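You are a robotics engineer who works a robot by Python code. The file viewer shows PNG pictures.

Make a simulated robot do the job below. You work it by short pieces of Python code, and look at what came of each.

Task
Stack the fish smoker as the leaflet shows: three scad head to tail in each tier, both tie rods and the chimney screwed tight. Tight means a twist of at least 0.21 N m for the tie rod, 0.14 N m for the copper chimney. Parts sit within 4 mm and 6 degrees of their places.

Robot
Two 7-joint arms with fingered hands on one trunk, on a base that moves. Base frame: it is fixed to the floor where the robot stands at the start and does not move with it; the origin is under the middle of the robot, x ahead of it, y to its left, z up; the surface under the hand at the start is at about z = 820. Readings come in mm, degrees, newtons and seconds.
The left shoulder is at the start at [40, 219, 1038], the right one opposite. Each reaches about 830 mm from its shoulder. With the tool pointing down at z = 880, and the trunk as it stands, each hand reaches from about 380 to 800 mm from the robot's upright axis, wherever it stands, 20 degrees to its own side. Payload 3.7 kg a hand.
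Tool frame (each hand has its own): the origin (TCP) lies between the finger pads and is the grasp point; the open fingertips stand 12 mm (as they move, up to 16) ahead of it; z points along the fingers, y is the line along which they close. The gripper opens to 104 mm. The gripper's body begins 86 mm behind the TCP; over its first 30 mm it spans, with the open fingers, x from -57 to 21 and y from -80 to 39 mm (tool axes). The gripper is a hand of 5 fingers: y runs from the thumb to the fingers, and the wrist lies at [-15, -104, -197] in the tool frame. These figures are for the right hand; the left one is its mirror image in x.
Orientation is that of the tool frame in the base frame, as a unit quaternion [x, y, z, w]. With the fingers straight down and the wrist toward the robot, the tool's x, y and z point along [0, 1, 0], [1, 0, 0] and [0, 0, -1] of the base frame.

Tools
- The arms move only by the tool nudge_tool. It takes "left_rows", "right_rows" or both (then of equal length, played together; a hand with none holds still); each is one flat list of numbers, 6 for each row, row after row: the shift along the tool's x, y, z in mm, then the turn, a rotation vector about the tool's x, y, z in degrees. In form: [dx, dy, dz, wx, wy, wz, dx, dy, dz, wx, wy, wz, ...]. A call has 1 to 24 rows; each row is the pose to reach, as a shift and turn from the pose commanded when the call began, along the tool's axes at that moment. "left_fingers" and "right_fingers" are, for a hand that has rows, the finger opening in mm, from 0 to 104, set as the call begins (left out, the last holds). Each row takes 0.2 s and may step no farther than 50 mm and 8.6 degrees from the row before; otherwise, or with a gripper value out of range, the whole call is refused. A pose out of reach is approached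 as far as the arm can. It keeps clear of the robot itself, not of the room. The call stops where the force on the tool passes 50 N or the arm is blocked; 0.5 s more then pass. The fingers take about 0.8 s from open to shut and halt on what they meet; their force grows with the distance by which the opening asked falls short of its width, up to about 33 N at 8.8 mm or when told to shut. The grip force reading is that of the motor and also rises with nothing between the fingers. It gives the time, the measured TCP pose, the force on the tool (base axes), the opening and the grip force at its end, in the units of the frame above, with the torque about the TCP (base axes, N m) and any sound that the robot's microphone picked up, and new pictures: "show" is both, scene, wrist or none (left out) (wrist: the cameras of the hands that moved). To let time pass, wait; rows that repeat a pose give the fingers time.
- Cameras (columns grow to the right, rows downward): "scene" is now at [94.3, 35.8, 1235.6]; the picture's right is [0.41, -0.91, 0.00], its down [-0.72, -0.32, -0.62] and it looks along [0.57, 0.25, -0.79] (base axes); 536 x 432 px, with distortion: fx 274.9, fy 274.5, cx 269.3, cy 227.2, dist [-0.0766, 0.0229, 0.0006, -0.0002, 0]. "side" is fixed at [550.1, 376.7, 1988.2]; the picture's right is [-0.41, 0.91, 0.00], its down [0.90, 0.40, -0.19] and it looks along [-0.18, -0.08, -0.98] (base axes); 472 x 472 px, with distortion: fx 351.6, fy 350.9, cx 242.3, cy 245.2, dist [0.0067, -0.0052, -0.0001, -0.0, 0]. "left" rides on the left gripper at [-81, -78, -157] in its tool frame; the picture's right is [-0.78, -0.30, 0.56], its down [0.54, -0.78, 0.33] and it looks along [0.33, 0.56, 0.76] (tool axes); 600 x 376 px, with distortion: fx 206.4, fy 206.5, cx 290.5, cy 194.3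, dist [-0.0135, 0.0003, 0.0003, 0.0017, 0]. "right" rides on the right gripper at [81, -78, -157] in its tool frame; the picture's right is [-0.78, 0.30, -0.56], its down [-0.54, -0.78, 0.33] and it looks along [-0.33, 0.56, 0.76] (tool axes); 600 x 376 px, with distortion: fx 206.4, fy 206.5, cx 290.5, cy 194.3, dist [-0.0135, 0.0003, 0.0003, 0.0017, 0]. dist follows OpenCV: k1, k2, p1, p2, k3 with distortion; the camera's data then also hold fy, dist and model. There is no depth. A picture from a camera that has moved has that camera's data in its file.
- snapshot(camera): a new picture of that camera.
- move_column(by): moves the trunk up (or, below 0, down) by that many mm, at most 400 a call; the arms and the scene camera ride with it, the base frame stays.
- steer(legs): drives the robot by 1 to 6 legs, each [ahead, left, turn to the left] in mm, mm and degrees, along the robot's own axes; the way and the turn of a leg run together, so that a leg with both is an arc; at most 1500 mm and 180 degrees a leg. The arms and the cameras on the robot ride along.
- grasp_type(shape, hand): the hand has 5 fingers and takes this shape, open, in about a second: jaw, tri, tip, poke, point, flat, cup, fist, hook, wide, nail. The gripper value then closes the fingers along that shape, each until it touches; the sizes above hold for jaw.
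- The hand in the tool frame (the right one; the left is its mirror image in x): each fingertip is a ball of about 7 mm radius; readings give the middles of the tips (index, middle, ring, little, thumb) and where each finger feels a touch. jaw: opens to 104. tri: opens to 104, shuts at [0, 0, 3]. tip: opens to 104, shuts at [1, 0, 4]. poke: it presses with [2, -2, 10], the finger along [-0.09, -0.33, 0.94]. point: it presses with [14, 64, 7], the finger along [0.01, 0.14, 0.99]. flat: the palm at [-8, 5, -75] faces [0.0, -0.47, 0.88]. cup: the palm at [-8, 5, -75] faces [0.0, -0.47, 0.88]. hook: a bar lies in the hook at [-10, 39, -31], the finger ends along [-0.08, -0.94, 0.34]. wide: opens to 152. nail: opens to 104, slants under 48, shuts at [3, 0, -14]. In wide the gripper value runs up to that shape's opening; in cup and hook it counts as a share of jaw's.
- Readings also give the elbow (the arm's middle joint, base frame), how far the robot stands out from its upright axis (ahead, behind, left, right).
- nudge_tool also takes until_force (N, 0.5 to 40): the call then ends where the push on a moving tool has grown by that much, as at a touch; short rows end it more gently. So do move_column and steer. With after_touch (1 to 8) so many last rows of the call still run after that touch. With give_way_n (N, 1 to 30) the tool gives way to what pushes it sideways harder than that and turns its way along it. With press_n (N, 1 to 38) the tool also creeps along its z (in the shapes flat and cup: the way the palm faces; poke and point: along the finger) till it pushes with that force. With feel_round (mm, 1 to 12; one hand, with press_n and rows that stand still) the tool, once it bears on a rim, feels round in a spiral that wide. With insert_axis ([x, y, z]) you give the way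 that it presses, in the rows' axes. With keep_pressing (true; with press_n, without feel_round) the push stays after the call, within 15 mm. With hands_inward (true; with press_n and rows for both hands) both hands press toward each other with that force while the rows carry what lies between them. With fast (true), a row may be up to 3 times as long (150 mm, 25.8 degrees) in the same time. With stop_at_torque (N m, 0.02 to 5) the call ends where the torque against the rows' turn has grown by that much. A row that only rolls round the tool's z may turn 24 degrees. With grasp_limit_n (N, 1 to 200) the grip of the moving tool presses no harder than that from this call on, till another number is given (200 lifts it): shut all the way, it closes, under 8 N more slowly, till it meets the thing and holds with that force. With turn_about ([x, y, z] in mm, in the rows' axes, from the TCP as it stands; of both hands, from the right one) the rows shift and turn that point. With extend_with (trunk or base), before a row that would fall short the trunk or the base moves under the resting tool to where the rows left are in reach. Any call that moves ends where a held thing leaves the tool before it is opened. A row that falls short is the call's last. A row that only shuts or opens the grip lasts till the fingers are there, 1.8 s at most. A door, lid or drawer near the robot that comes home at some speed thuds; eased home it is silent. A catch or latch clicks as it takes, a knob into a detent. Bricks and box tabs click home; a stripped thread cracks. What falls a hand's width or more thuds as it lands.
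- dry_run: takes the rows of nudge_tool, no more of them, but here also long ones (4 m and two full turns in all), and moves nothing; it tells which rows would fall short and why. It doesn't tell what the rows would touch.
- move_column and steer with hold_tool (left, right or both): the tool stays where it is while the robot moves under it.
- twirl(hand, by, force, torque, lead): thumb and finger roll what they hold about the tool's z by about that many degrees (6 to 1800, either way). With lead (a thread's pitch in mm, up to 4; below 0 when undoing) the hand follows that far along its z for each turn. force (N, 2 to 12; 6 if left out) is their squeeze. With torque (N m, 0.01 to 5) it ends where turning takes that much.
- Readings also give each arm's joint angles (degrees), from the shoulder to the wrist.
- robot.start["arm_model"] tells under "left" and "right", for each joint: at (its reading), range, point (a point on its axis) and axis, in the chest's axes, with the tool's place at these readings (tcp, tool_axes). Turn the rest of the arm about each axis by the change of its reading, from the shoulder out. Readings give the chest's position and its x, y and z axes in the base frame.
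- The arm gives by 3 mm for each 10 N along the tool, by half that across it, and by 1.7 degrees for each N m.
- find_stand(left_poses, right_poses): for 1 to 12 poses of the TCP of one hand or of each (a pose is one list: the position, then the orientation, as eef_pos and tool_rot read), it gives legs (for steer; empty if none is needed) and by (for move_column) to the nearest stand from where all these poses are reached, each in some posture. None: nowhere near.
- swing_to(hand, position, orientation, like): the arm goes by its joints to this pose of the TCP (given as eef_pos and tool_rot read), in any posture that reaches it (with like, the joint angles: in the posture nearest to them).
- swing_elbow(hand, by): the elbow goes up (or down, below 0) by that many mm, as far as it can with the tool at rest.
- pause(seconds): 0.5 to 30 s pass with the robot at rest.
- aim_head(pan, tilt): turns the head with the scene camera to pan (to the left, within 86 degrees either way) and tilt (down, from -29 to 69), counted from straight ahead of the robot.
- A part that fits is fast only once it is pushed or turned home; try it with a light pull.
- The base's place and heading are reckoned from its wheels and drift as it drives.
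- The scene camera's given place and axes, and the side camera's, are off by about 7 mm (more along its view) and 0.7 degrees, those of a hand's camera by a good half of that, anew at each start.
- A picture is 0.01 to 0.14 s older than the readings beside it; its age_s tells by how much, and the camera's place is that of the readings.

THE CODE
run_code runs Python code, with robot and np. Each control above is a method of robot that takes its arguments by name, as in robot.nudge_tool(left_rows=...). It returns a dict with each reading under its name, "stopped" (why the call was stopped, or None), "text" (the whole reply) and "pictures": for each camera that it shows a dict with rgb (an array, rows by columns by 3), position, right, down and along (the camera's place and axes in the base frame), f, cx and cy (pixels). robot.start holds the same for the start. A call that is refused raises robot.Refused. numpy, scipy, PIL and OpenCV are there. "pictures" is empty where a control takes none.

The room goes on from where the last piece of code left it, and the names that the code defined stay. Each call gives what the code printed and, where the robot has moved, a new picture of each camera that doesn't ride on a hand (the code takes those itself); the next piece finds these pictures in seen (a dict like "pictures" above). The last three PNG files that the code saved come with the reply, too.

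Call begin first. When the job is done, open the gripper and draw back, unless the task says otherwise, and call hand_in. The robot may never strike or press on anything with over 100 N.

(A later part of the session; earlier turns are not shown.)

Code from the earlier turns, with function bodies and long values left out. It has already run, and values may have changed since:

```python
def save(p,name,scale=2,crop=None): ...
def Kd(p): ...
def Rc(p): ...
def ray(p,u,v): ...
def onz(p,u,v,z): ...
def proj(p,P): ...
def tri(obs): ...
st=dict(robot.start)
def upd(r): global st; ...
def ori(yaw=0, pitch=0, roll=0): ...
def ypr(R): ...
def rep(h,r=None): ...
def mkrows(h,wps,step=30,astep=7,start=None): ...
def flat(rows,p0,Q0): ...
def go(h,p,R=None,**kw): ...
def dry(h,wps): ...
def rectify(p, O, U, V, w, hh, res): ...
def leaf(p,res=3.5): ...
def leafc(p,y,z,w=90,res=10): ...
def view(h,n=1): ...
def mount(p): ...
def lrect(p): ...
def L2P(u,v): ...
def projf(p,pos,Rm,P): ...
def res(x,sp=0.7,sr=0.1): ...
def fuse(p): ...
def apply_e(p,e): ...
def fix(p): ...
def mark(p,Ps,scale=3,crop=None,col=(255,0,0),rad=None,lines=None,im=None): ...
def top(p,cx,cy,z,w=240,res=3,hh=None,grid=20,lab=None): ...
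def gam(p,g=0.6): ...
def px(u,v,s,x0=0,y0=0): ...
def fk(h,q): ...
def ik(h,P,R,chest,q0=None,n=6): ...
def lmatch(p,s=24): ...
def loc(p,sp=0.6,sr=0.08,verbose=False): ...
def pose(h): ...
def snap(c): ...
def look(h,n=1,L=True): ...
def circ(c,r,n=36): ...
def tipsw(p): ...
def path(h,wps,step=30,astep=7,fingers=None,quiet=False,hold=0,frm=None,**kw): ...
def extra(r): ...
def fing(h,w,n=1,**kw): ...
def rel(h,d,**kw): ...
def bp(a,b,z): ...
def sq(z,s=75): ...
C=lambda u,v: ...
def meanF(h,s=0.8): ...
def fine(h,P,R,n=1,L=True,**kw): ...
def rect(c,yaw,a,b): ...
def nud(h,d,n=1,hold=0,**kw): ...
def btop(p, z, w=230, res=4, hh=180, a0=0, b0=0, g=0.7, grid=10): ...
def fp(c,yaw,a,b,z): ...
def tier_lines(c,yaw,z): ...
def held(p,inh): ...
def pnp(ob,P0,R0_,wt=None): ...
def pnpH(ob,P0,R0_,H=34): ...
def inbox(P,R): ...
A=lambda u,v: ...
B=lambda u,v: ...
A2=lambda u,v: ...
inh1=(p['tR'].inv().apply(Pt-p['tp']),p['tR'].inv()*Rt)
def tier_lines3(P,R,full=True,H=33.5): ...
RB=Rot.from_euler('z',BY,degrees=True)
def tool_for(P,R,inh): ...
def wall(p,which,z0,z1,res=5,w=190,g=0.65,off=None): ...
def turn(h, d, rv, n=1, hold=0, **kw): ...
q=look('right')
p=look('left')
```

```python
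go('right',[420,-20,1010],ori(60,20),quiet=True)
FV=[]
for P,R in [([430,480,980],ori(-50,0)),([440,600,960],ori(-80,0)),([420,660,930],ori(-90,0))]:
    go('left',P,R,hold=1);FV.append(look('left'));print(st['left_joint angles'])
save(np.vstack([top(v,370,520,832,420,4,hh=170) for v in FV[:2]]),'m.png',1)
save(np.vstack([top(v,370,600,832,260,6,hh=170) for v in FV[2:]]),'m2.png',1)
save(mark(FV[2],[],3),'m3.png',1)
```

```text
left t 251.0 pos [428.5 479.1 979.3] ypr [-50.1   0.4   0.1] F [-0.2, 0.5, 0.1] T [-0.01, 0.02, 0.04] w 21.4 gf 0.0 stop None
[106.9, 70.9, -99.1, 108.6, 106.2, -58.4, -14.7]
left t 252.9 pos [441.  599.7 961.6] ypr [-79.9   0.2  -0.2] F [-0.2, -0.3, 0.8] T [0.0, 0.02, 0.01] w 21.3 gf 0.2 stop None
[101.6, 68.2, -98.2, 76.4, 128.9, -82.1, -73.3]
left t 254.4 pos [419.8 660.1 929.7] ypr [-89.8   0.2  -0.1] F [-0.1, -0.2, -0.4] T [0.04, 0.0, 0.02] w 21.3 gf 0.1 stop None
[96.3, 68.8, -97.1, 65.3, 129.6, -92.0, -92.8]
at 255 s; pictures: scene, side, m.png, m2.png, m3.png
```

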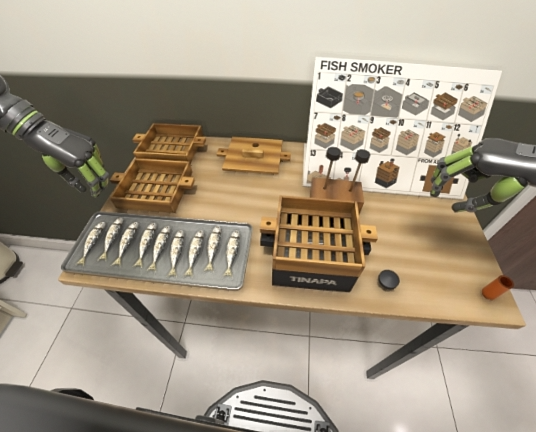

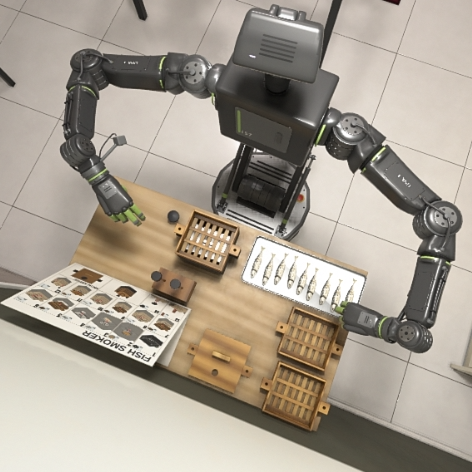

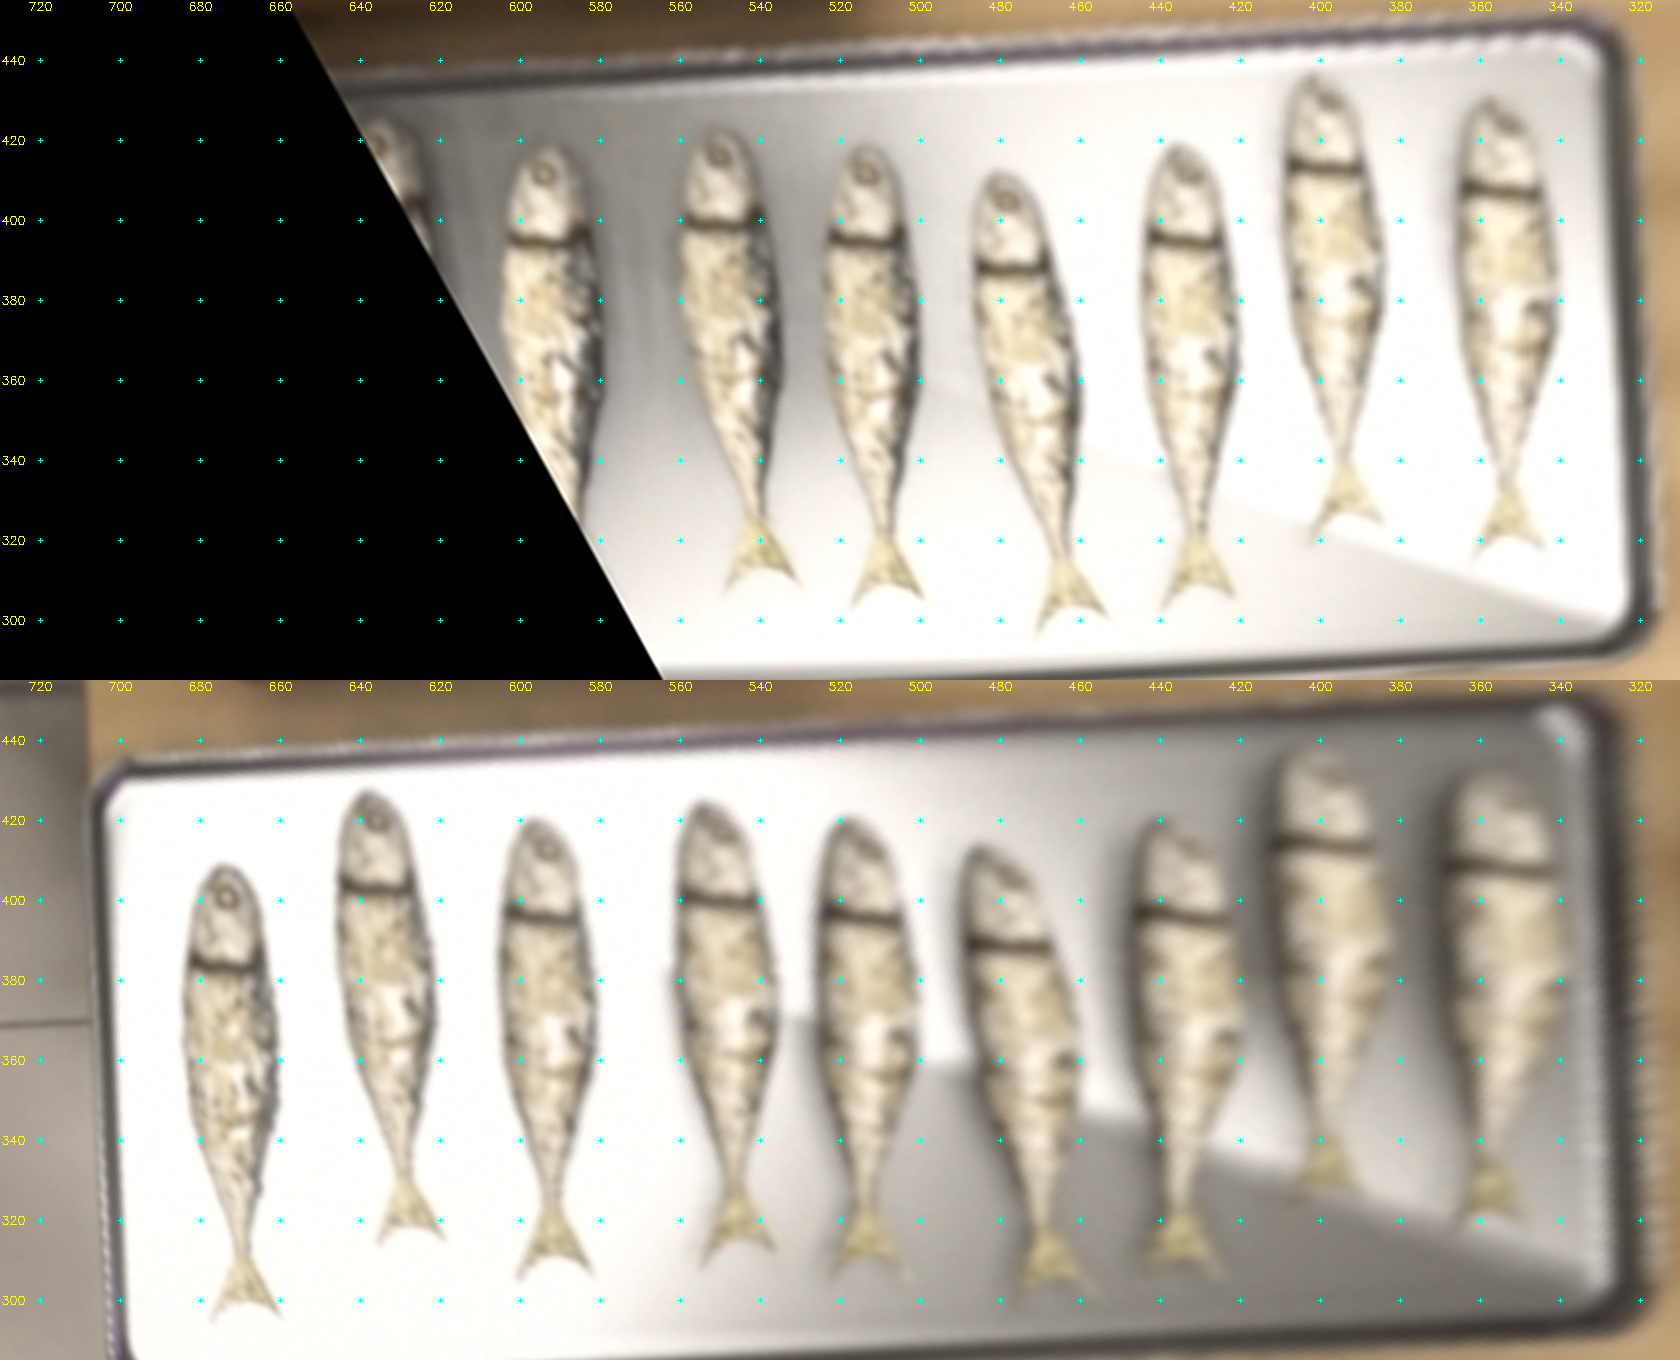

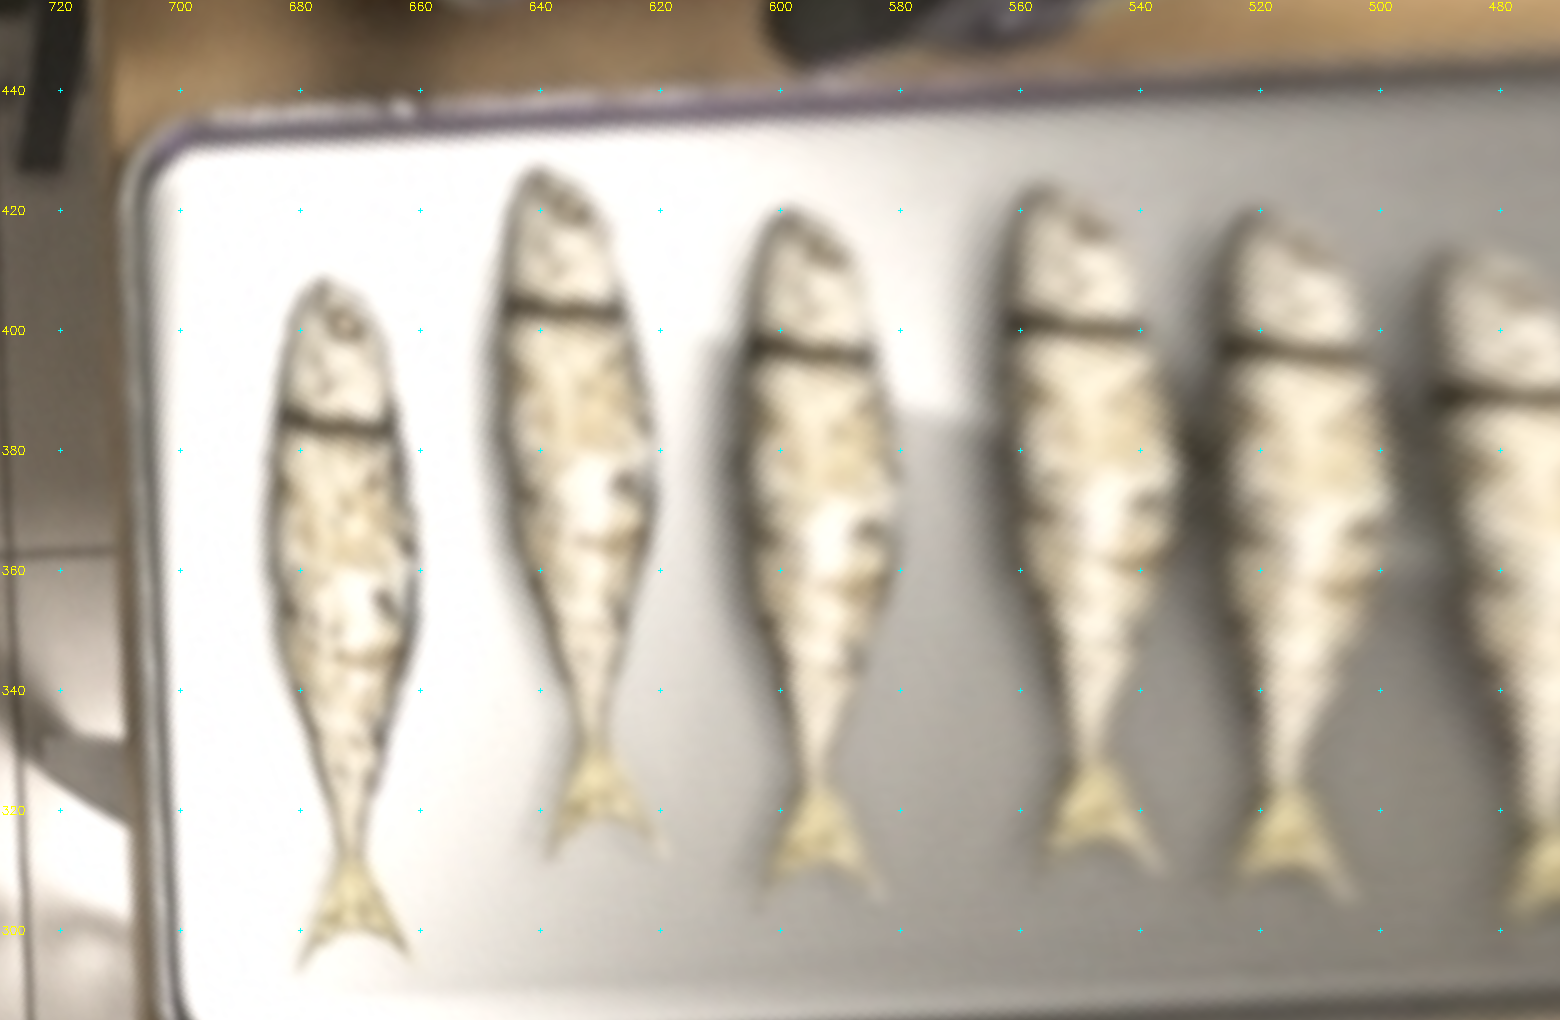

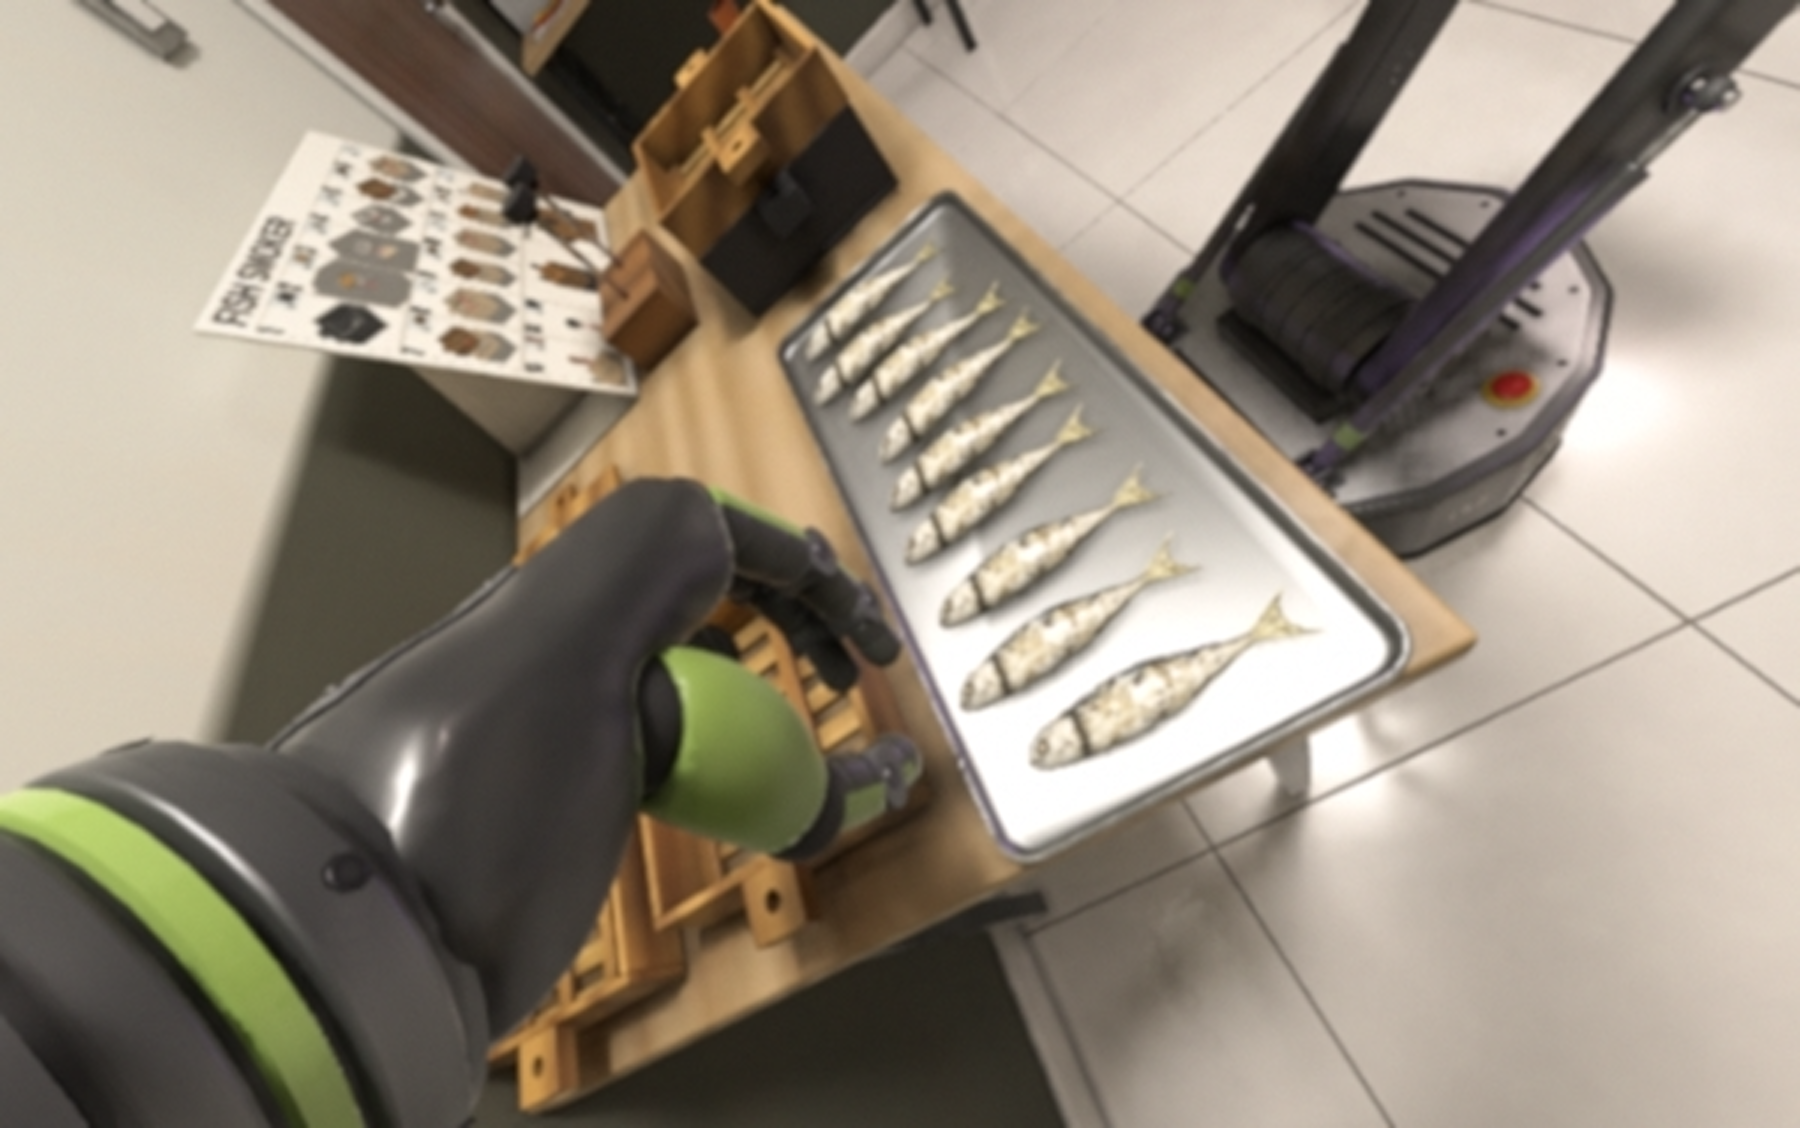

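```python
print([v.get('e') for v in FV],[v['position'] for v in FV])
def tp_(v,u,w,cx,cy,z,W_,H_,res): 
    P=np.array([cx+H_/2-w/res,cy+W_/2-u/res,z]);return (v,*proj(v,P)[0])
a=lambda u,w:tp_(FV[0],u,w,370,520,832,420,170,4);b=lambda u,w:tp_(FV[1],u,w-680,370,520,832,420,170,4);c=lambda u,w:tp_(FV[2],u,w,370,600,832,260,170,6)
print('eye6',tri([a(719,157),b(719,835),c(1090,228)]));print('fork6',tri([a(762,567),b(738,1245),c(1098,840)]));print('ped6',tri([a(757,515),b(733,1192),c(1090,762)]))
print('eye7',tri([a(544,174),b(546,850),c(825,251)]));print('eye9',tri([b(227,897),c(344,323)]));print('fork9',tri([b(245,1298),c(355,928)]))
print('nose6',tri([a(715,127),b(703,801),c(1040,185)]))
go('left',[364,672,870],ori(-87.5,0),hold=1,fingers=32);p=look('left')
save(mark(p,tipsw(p),4,(200,100,480,330),rad=7),'m.png',1)
save(np.hstack([top(v,355,660,829,100,5,hh=150,grid=10) for v in (p,FV[2],FV[1])]),'m2.png',1)
```

```text
[array([ 0.2,  0.3, -0.1,  0. ,  0. ,  0. ]), array([-0.1,  0.2, -0.2,  0. ,  0. , -0. ]), array([ 0. ,  0.2,  0.1,  0.1, -0. , -0. ])] [array([ 311.7,  485. , 1137.6]), array([ 344.1,  661.8, 1119.5]), array([ 335.3,  739.5, 1087.6])]
eye6 (array([415.9, 550.2, 833.5]), array([0.6, 0.6, 0.8]))
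fork6 (array([313.5, 541.3, 823.6]), array([0.3, 1. , 1. ]))
ped6 (array([327. , 542.6, 823.4]), array([0.4, 0.9, 0.9]))
eye7 (array([412. , 593.6, 833.4]), array([0.9, 0.3, 0.7]))
eye9 (array([400.5, 673.2, 834.1]), array([0.1, 0.1]))
fork9 (array([299.4, 668.9, 824.9]), array([0., 0.]))
nose6 (array([426. , 552.4, 826.2]), array([0.6, 0.5, 0.2]))
left t 256.1 pos [364.2 672.6 868. ] ypr [-88.1   0.    0.2] F [-0.9, -1.3, -0.2] T [0.02, -0.02, -0.03] w 32.5 gf 0.1 stop None
at 257 s; pictures: scene, side, m.png, m2.png
```

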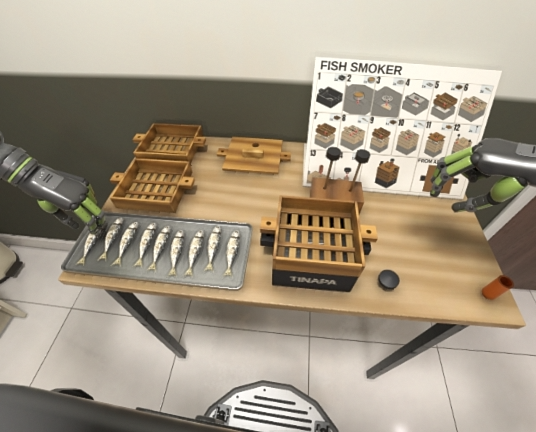

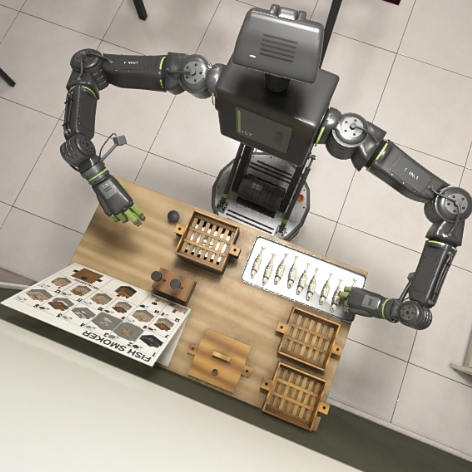

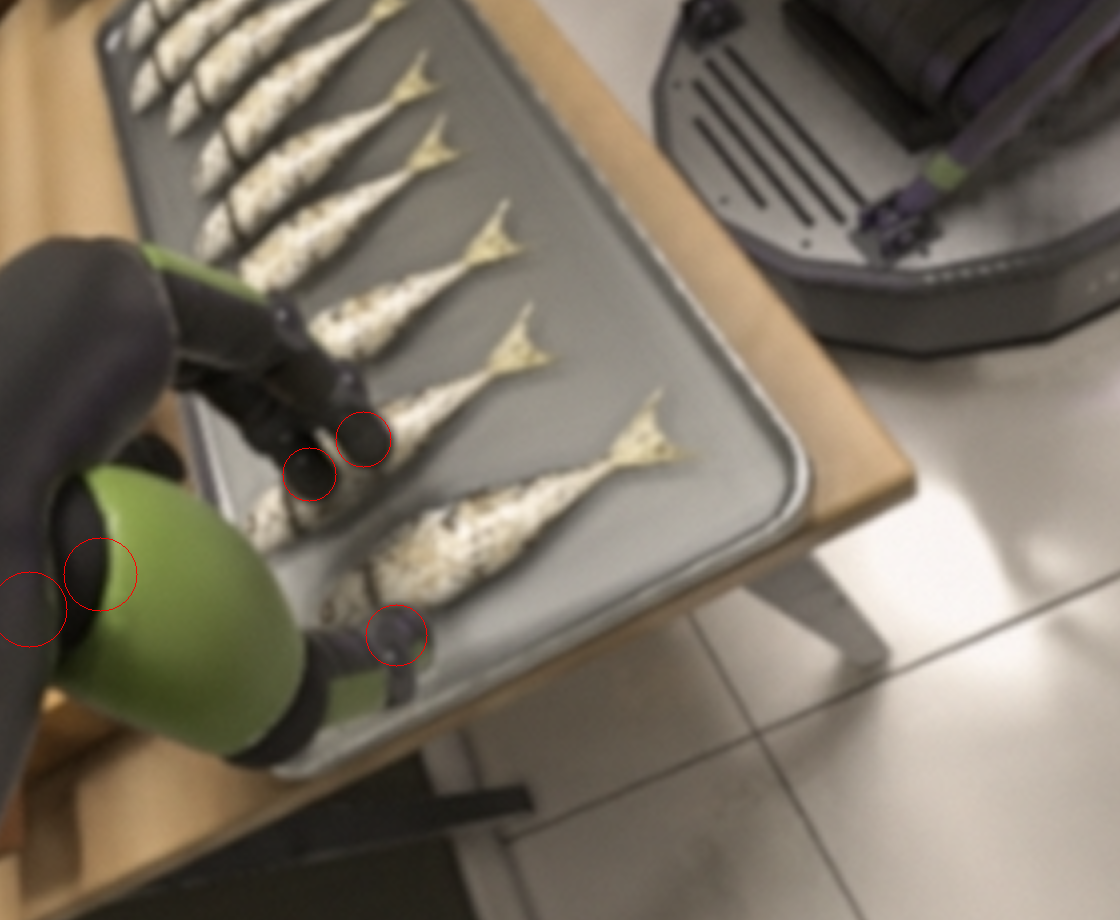

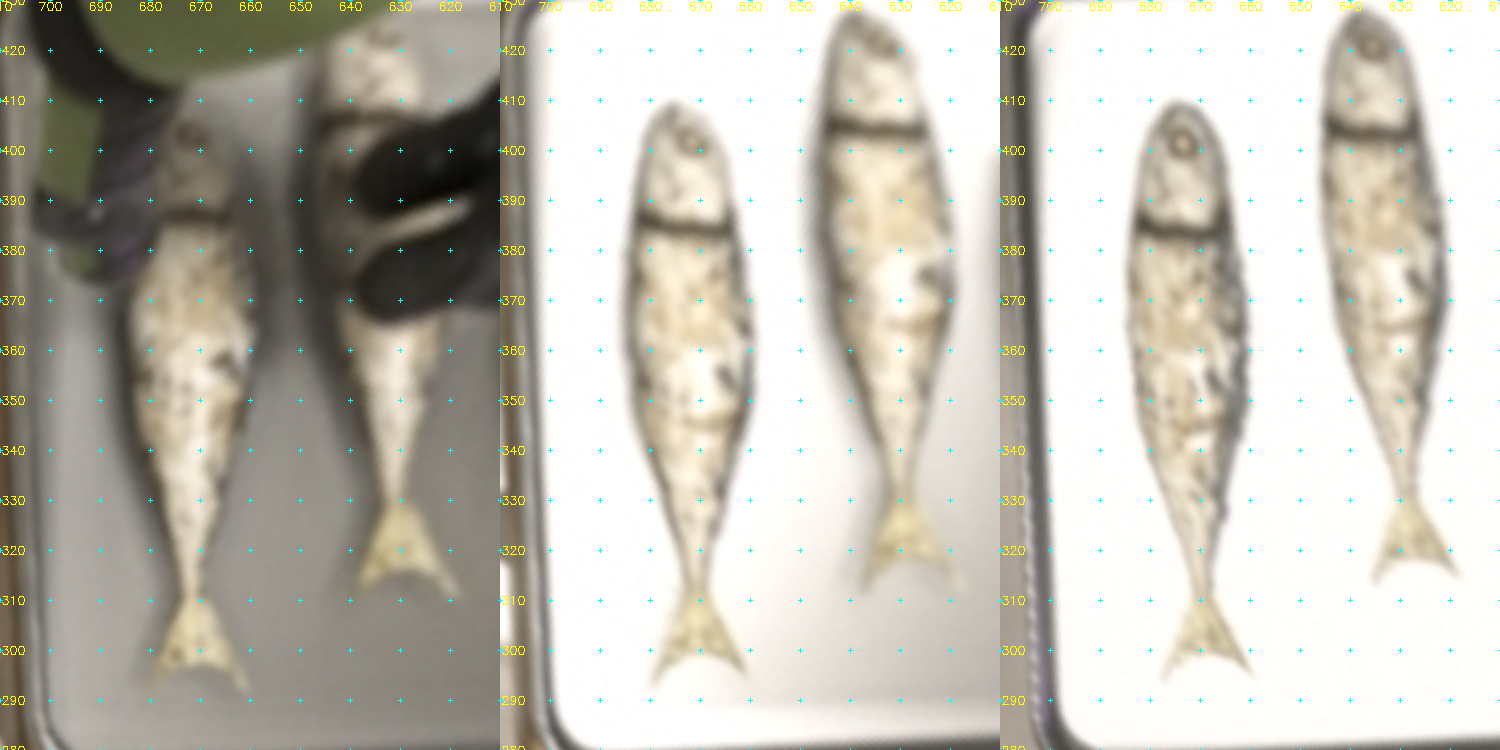

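```python
go('left',[363,672.5,846],ori(-87.4,0),frm=p,step=10,quiet=True)
nud('left',[0,0,-16],8,until_force=2);rep('left')
nud('left',[0,0,0.6])
fing('left',0,3,grasp_limit_n=6);print(st['left_fingertips']);pg=look('left');print(pg['tp'])
nud('left',[0,0,24],6,2);rep('left');r=upd(robot.pause(seconds=1));extra(r)
p=look('left')
save(np.hstack([mark(pg,[],4,(230,130,430,300)),mark(p,[],4,(230,130,430,300))]),'m.png',1)
```

```text
> stopped in row 7 (left hand): the force on the tool changed by as much as was asked; the commanded pose now lies on the row's line, as far along as the tool got
left t 259.5 pos [361.8 673.4 838.9] ypr [-87.5  -0.    0. ] F [-0.4, 0.0, 0.2] T [-0.01, 0.03, -0.01] w 32.3 gf 0.1 stop stopped in row 7 (left hand): the force on the tool changed by as much as was asked; the commanded pose now lies on the row's line, as far along as the tool got
left t 261.6 pos [361.9 673.5 839.4] ypr [-87.5  -0.    0. ] F [-0.3, 0.5, 1.5] T [0.03, 0.0, -0.03] w 17.4 gf 5.0 stop None
   > left_mean force: [0.04, 0.16, 0.44]
   > left_touch: [[-8.2, 8.8, 6.1], [8.3, 8.8, 6.4], -, -, [-0.1, -13.1, 5.5]]
   > right_mean force: [0.06, -0.02, -0.02]
[[-8.0, 14.1, 4.2], [8.1, 14.0, 3.2], [25.1, -7.1, -61.1], [36.0, -7.7, -66.7], [0.1, -17.0, 3.2]]
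[362.7 671.7 839.4]
   > stopped in row 6 (left hand): the held thing left the tool; the commanded pose is now the measured one
left t 263.6 pos [362.4 672.  854.4] ypr [-87.6  -0.    0. ] F [0.4, -1.1, 0.0] T [0.01, -0.02, 0.01] w 0.0 gf 1.8 stop stopped in row 6 (left hand): the held thing left the tool; the commanded pose is now the measured one
   > left_mean force: [0.33, 0.07, 0.1]
   > right_mean force: [-0.26, -0.07, -0.07]
at 265 s; pictures: scene, side, m.png
```

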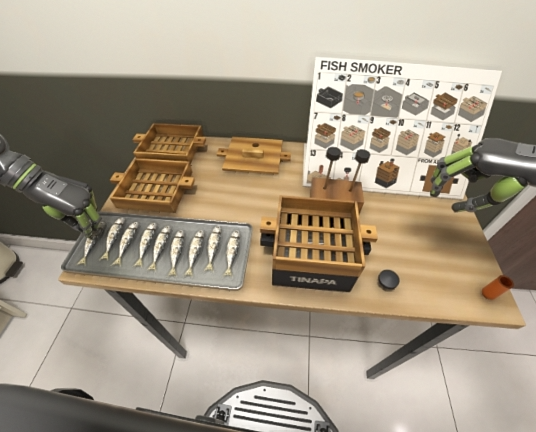

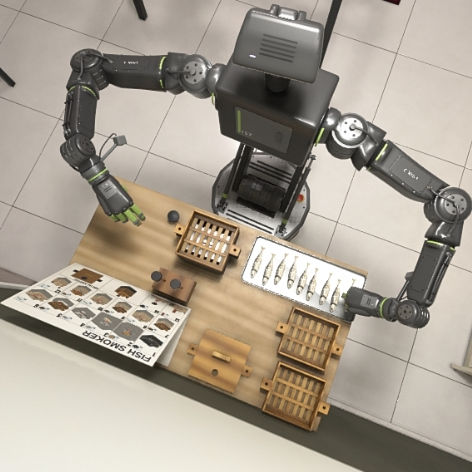

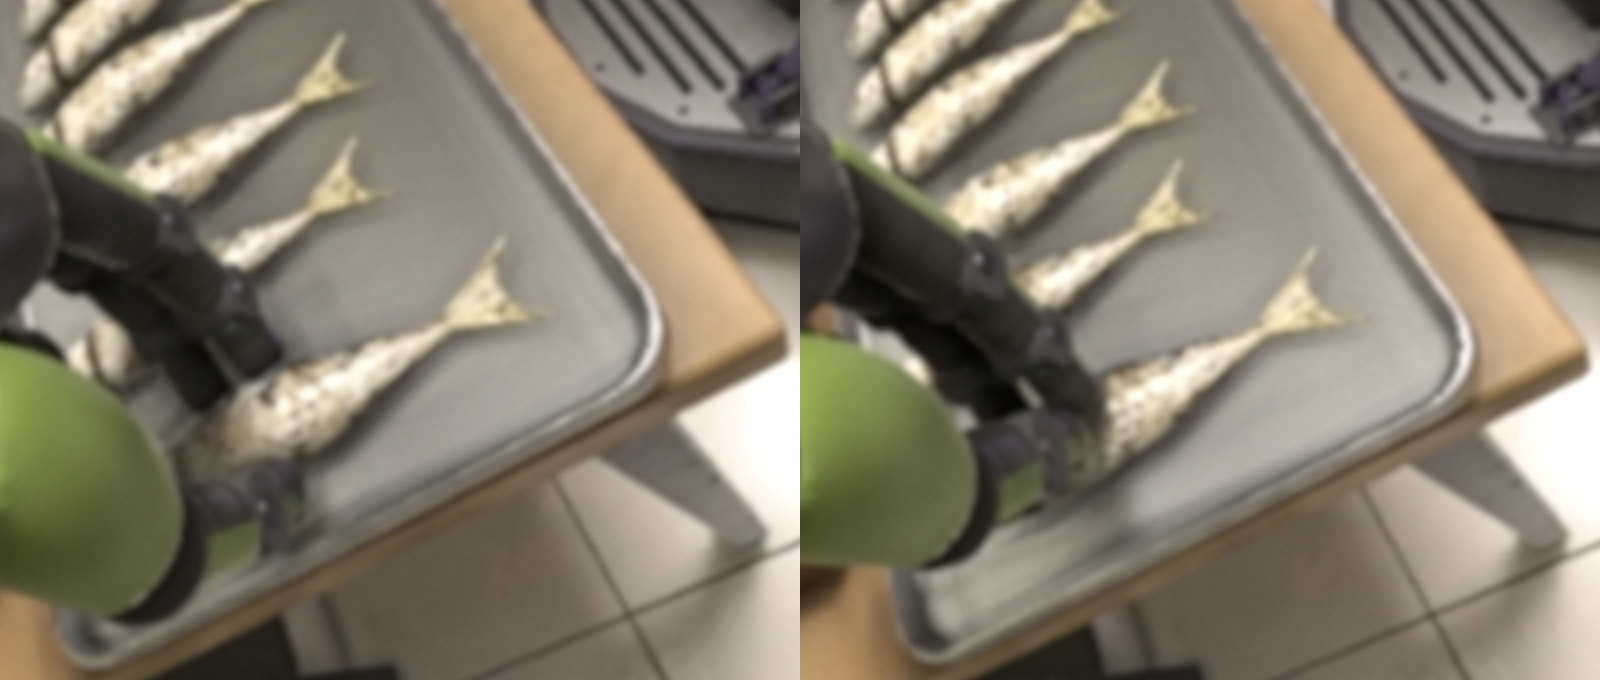

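```python
nud('left',[0,0,35],2,1,left_fingers=28)
p=look('left');print(p['tp'],st['left_gripper_width'],st['left_fingertips'])
save(np.hstack([top(v,355,660,827,110,6,hh=150,grid=10) for v in (p,FV[2])]),'m2.png',1)
```

```text
[363.1 672.7 890.4] 28.1 [[-8.6, 21.5, 4.1], [9.2, 21.0, 3.8], [24.7, -6.5, -56.1], [36.2, -8.4, -62.1], [-0.6, -21.8, 2.7]]
at 267 s; pictures: scene, side, m2.png
```

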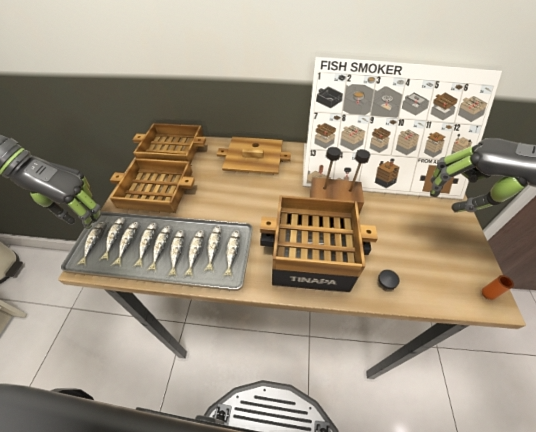

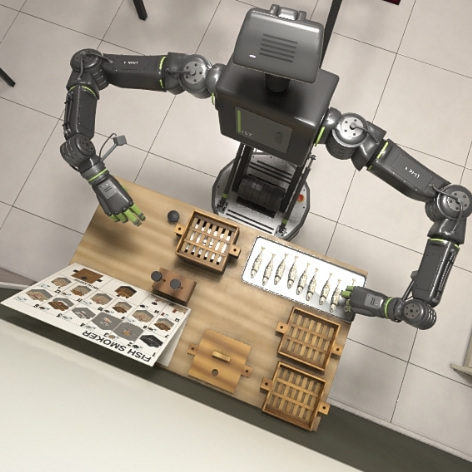

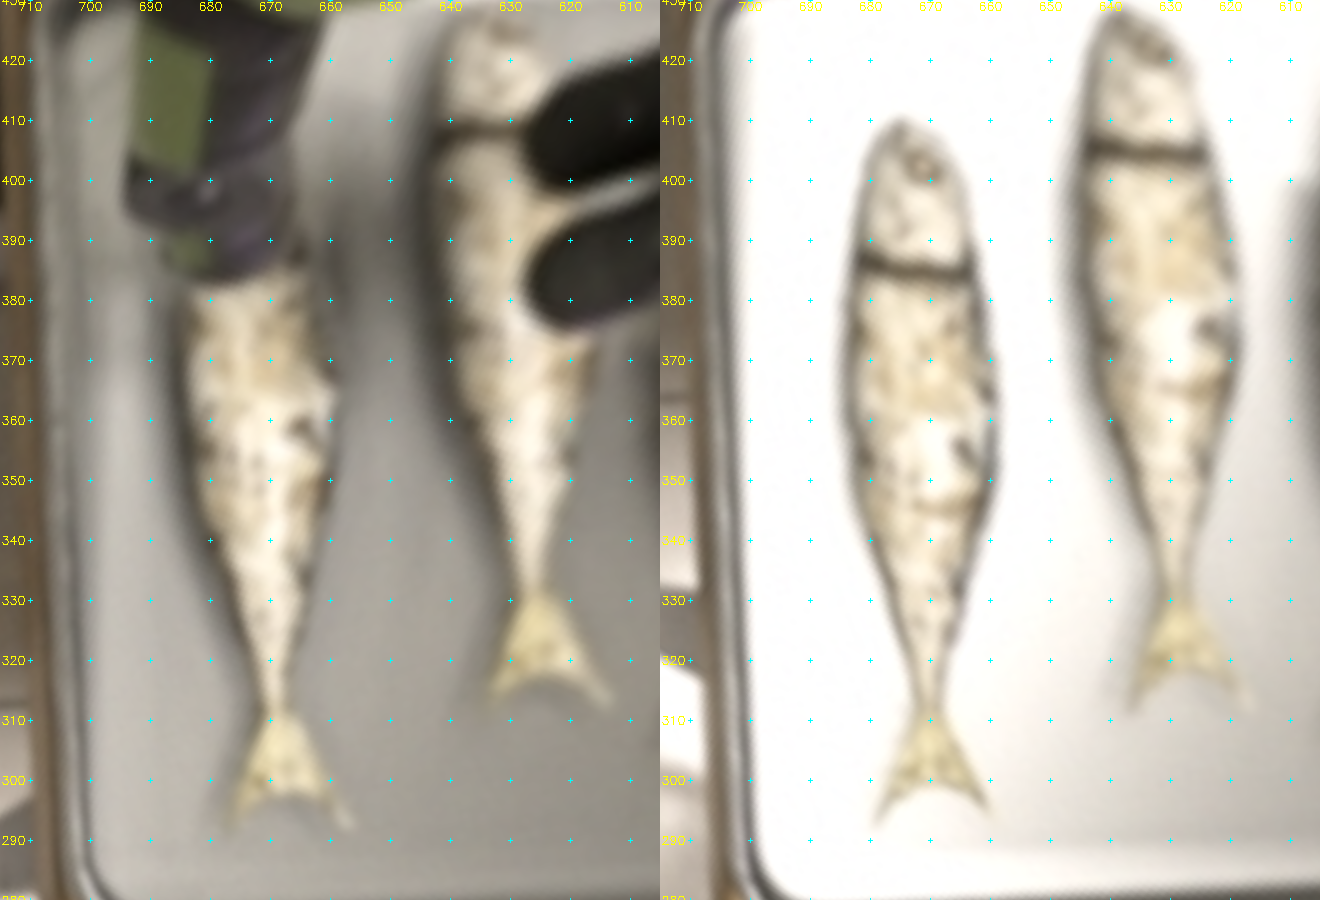

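```python
go('left',[363,672.6,845],ori(-85.7,0),frm=p,step=15,quiet=True,hold=1)
r=upd(robot.nudge_tool(left_rows=[0.]*6*12,press_n=2.5));rep('left');extra(r);print(st['left_fingertips'])
```

```text
left t 271.2 pos [361.6 672.5 836.2] ypr [-85.8   0.1   0.2] F [-0.4, 1.1, 1.9] T [-0.1, -0.03, 0.02] w 28.2 gf 0.0 stop None
   > left_mean force: [-0.01, 0.07, 0.57]
   > left_touch: [-, [8.8, 38.7, 0.8], -, -, -]
   > right_mean force: [0.03, -0.03, -0.14]
[[-8.6, 21.5, 4.1], [9.2, 21.0, 3.8], [24.7, -6.5, -56.1], [36.2, -8.4, -62.1], [-0.6, -21.8, 2.7]]
at 271 s; pictures: scene, side
```

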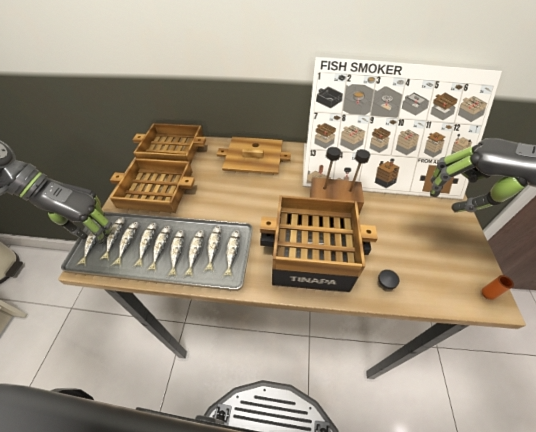

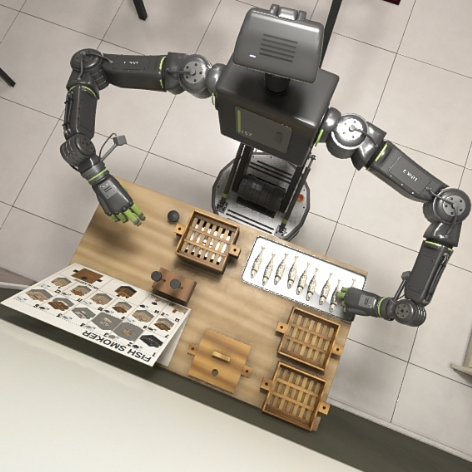

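```python
r=upd(robot.nudge_tool(left_rows=[0.,-1,0,0,0,0]*10,press_n=3,left_fingers=24));rep('left');extra(r);print(st['left_fingertips'])
r=upd(robot.nudge_tool(left_rows=[0.]*6*5,press_n=3));rep('left');extra(r)
r=upd(robot.nudge_tool(left_rows=[0.]*6*8,press_n=3,left_fingers=0,grasp_limit_n=5));rep('left');extra(r);print(st['left_fingertips'])
pg=look('left');print(pg['tp'])
```

```text
left t 273.7 pos [362.1 672.6 836.2] ypr [-85.8   0.    0.2] F [1.1, 0.4, 4.3] T [-0.03, 0.02, 0.03] w 22.2 gf 0.6 stop None
   > left_mean force: [-0.15, -0.34, 3.22]
   > left_touch: [[-10.7, 17.4, 9.5], -, -, -, [-1.7, -17.2, 8.6]]
   > right_mean force: [-0.05, 0.16, 0.15]
[[-8.9, 19.5, 3.7], [8.7, 18.5, 3.6], [24.9, -5.9, -59.6], [35.8, -8.4, -64.8], [0.2, -17.6, 2.9]]
left t 274.9 pos [362.  672.6 835.9] ypr [-85.8   0.    0.2] F [0.0, -0.4, 2.3] T [0.0, 0.01, 0.0] w 23.8 gf 0.8 stop None
   > left_mean force: [0.17, -0.43, 2.94]
   > left_touch: [[-10.9, 15.7, 8.2], -, -, -, [-3.2, -19.3, 9.9]]
   > right_mean force: [0.12, -0.06, 0.15]
left t 276.7 pos [361.  673.2 835. ] ypr [-85.9   0.    0.2] F [1.0, -0.3, 3.1] T [0.03, 0.02, -0.03] w 24.3 gf 5.0 stop None
   > left_mean force: [0.13, 0.16, 2.76]
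   > left_touch: [[-8.9, 12.8, 6.0], [9.0, 11.9, 4.3], -, -, [-1.0, -14.2, 5.6]]
   > right_mean force: [-0.02, -0.12, 0.12]
[[-8.8, 18.0, 2.4], [9.4, 18.0, 2.9], [25.4, -4.4, -62.9], [37.9, -5.8, -68.8], [-0.5, -17.3, 2.2]]
[362.5 673.7 835.6]
at 277 s; pictures: scene, side
```

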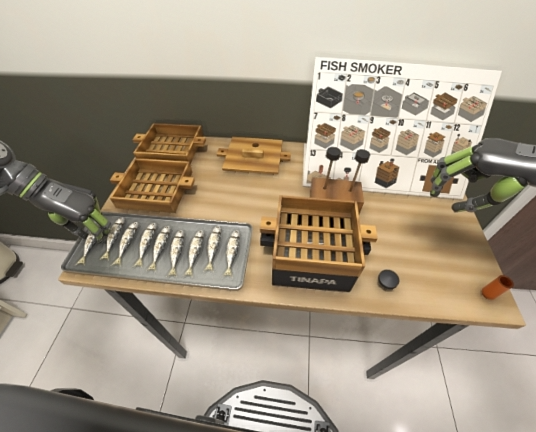

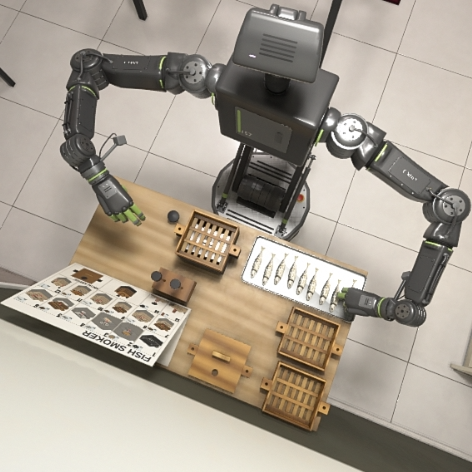

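```python
nud('left',[0,0,20],5,2);rep('left');r=upd(robot.pause(seconds=2));extra(r);print(st['left_gripper_width'],st['left_fingertips'])
p=look('left')
save(np.hstack([mark(pg,[],4,(230,130,430,300)),mark(p,[],4,(230,130,430,300))]),'m.png',1)
```

```text
left t 278.7 pos [362.4 673.2 852.8] ypr [-85.8   0.    0.3] F [0.0, -0.5, -0.3] T [0.02, 0.02, -0.04] w 23.5 gf 5.5 stop None
   > left_mean force: [-0.08, 0.29, -0.09]
   > left_touch: [[-7.9, 12.7, 5.4], [8.6, 12.0, 5.0], -, -, [0.2, -11.1, 4.5]]
   > right_mean force: [0.03, 0.31, -0.09]
23.6 [[-7.3, 17.9, 3.3], [9.4, 18.0, 2.9], [25.3, -4.8, -64.4], [36.0, -6.7, -69.1], [-0.5, -17.6, 1.9]]
at 281 s; pictures: scene, side, m.png
```

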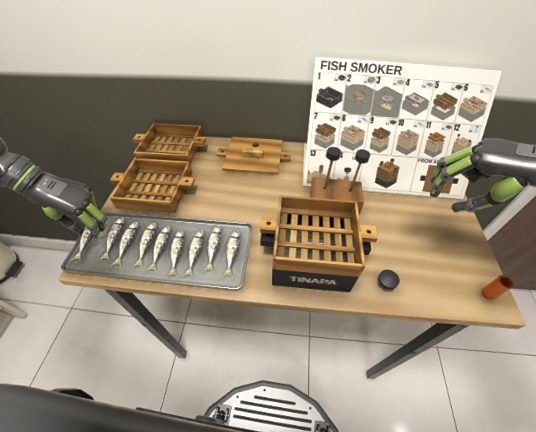

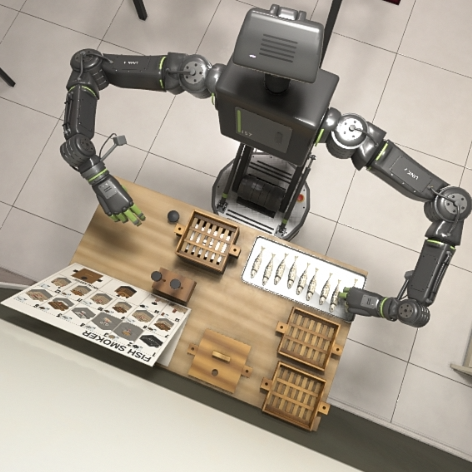

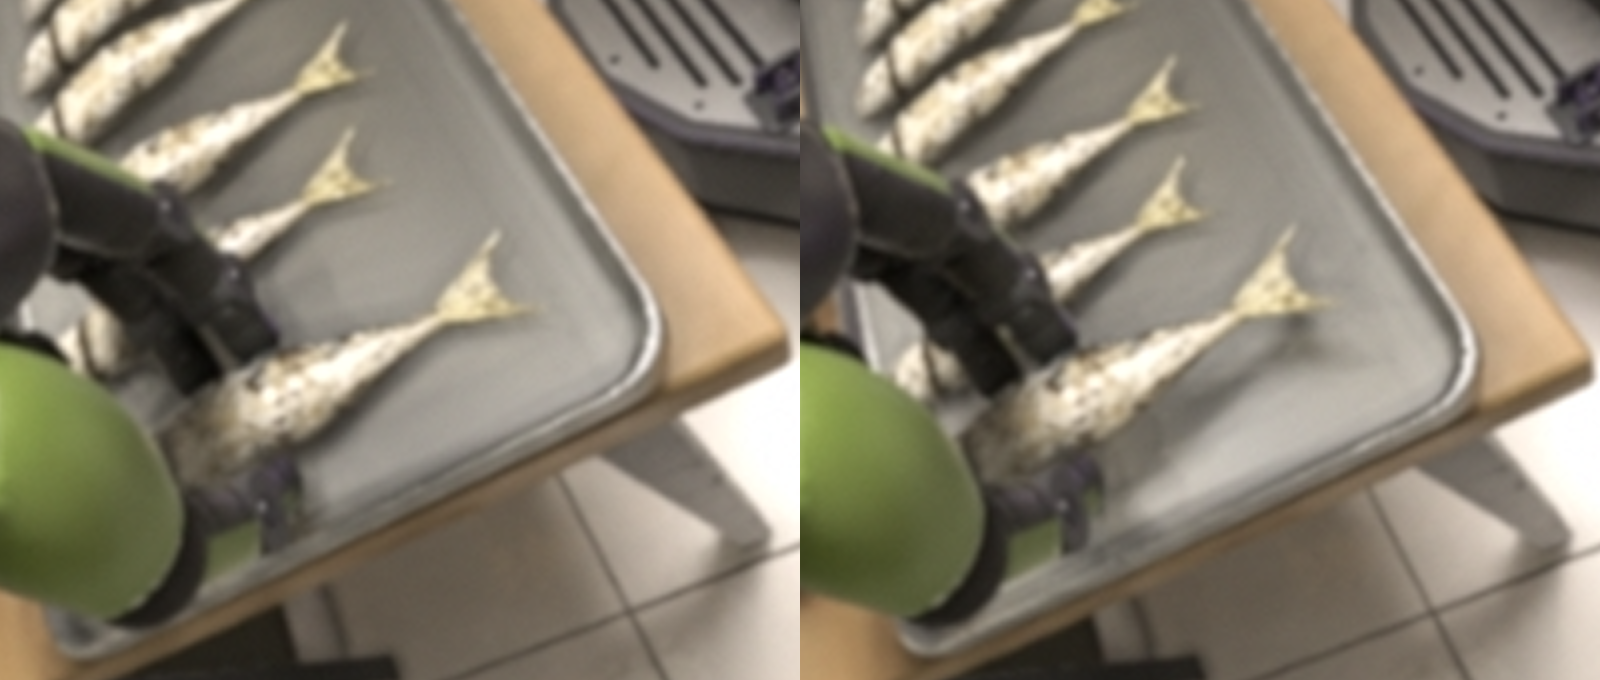

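```python
go('right',[420,-10,945],ori(65,45),quiet=True)
path('left',[([365,660,900],ori(-85)),([400,500,960],ori(-50)),([385,330,975],ori(-10)),(bp(-42,11,975),ori(2.8))],step=20,astep=5,hold=1);print(st['left_joint angles'])
p=fine('left',bp(-42,11,955),ori(2.8));q=look('right')
save(wall(q,'right',890,1020,7,off=11),'m.png',1)
save(btop(p,p['tp'][2]-9,w=200,res=6,hh=120,a0=-30),'m2.png',1)
```

```text
> left_touch: [[-8.8, 12.5, 5.1], [9.0, 11.8, 5.2], -, -, [-0.7, -10.6, 3.6]]
left t 289.9 pos [373.7 279.4 975.3] ypr [-5.4 -0.8  0.1] F [0.7, 0.1, 0.1] T [-0.04, 0.0, 0.02] w 0.1 gf 1.3 stop stopped in row 1 (left hand): the held thing left the tool; the commanded pose is now the measured one
   > stopped in row 1 (left hand): the held thing left the tool; the commanded pose is now the measured one
[104.4, 33.7, -90.9, 128.7, 67.5, -88.1, 90.5]
at [347.5 192.8 954.9] [ 3.   0.4 -0.1]
at 293 s; pictures: scene, side, m.png, m2.png
```

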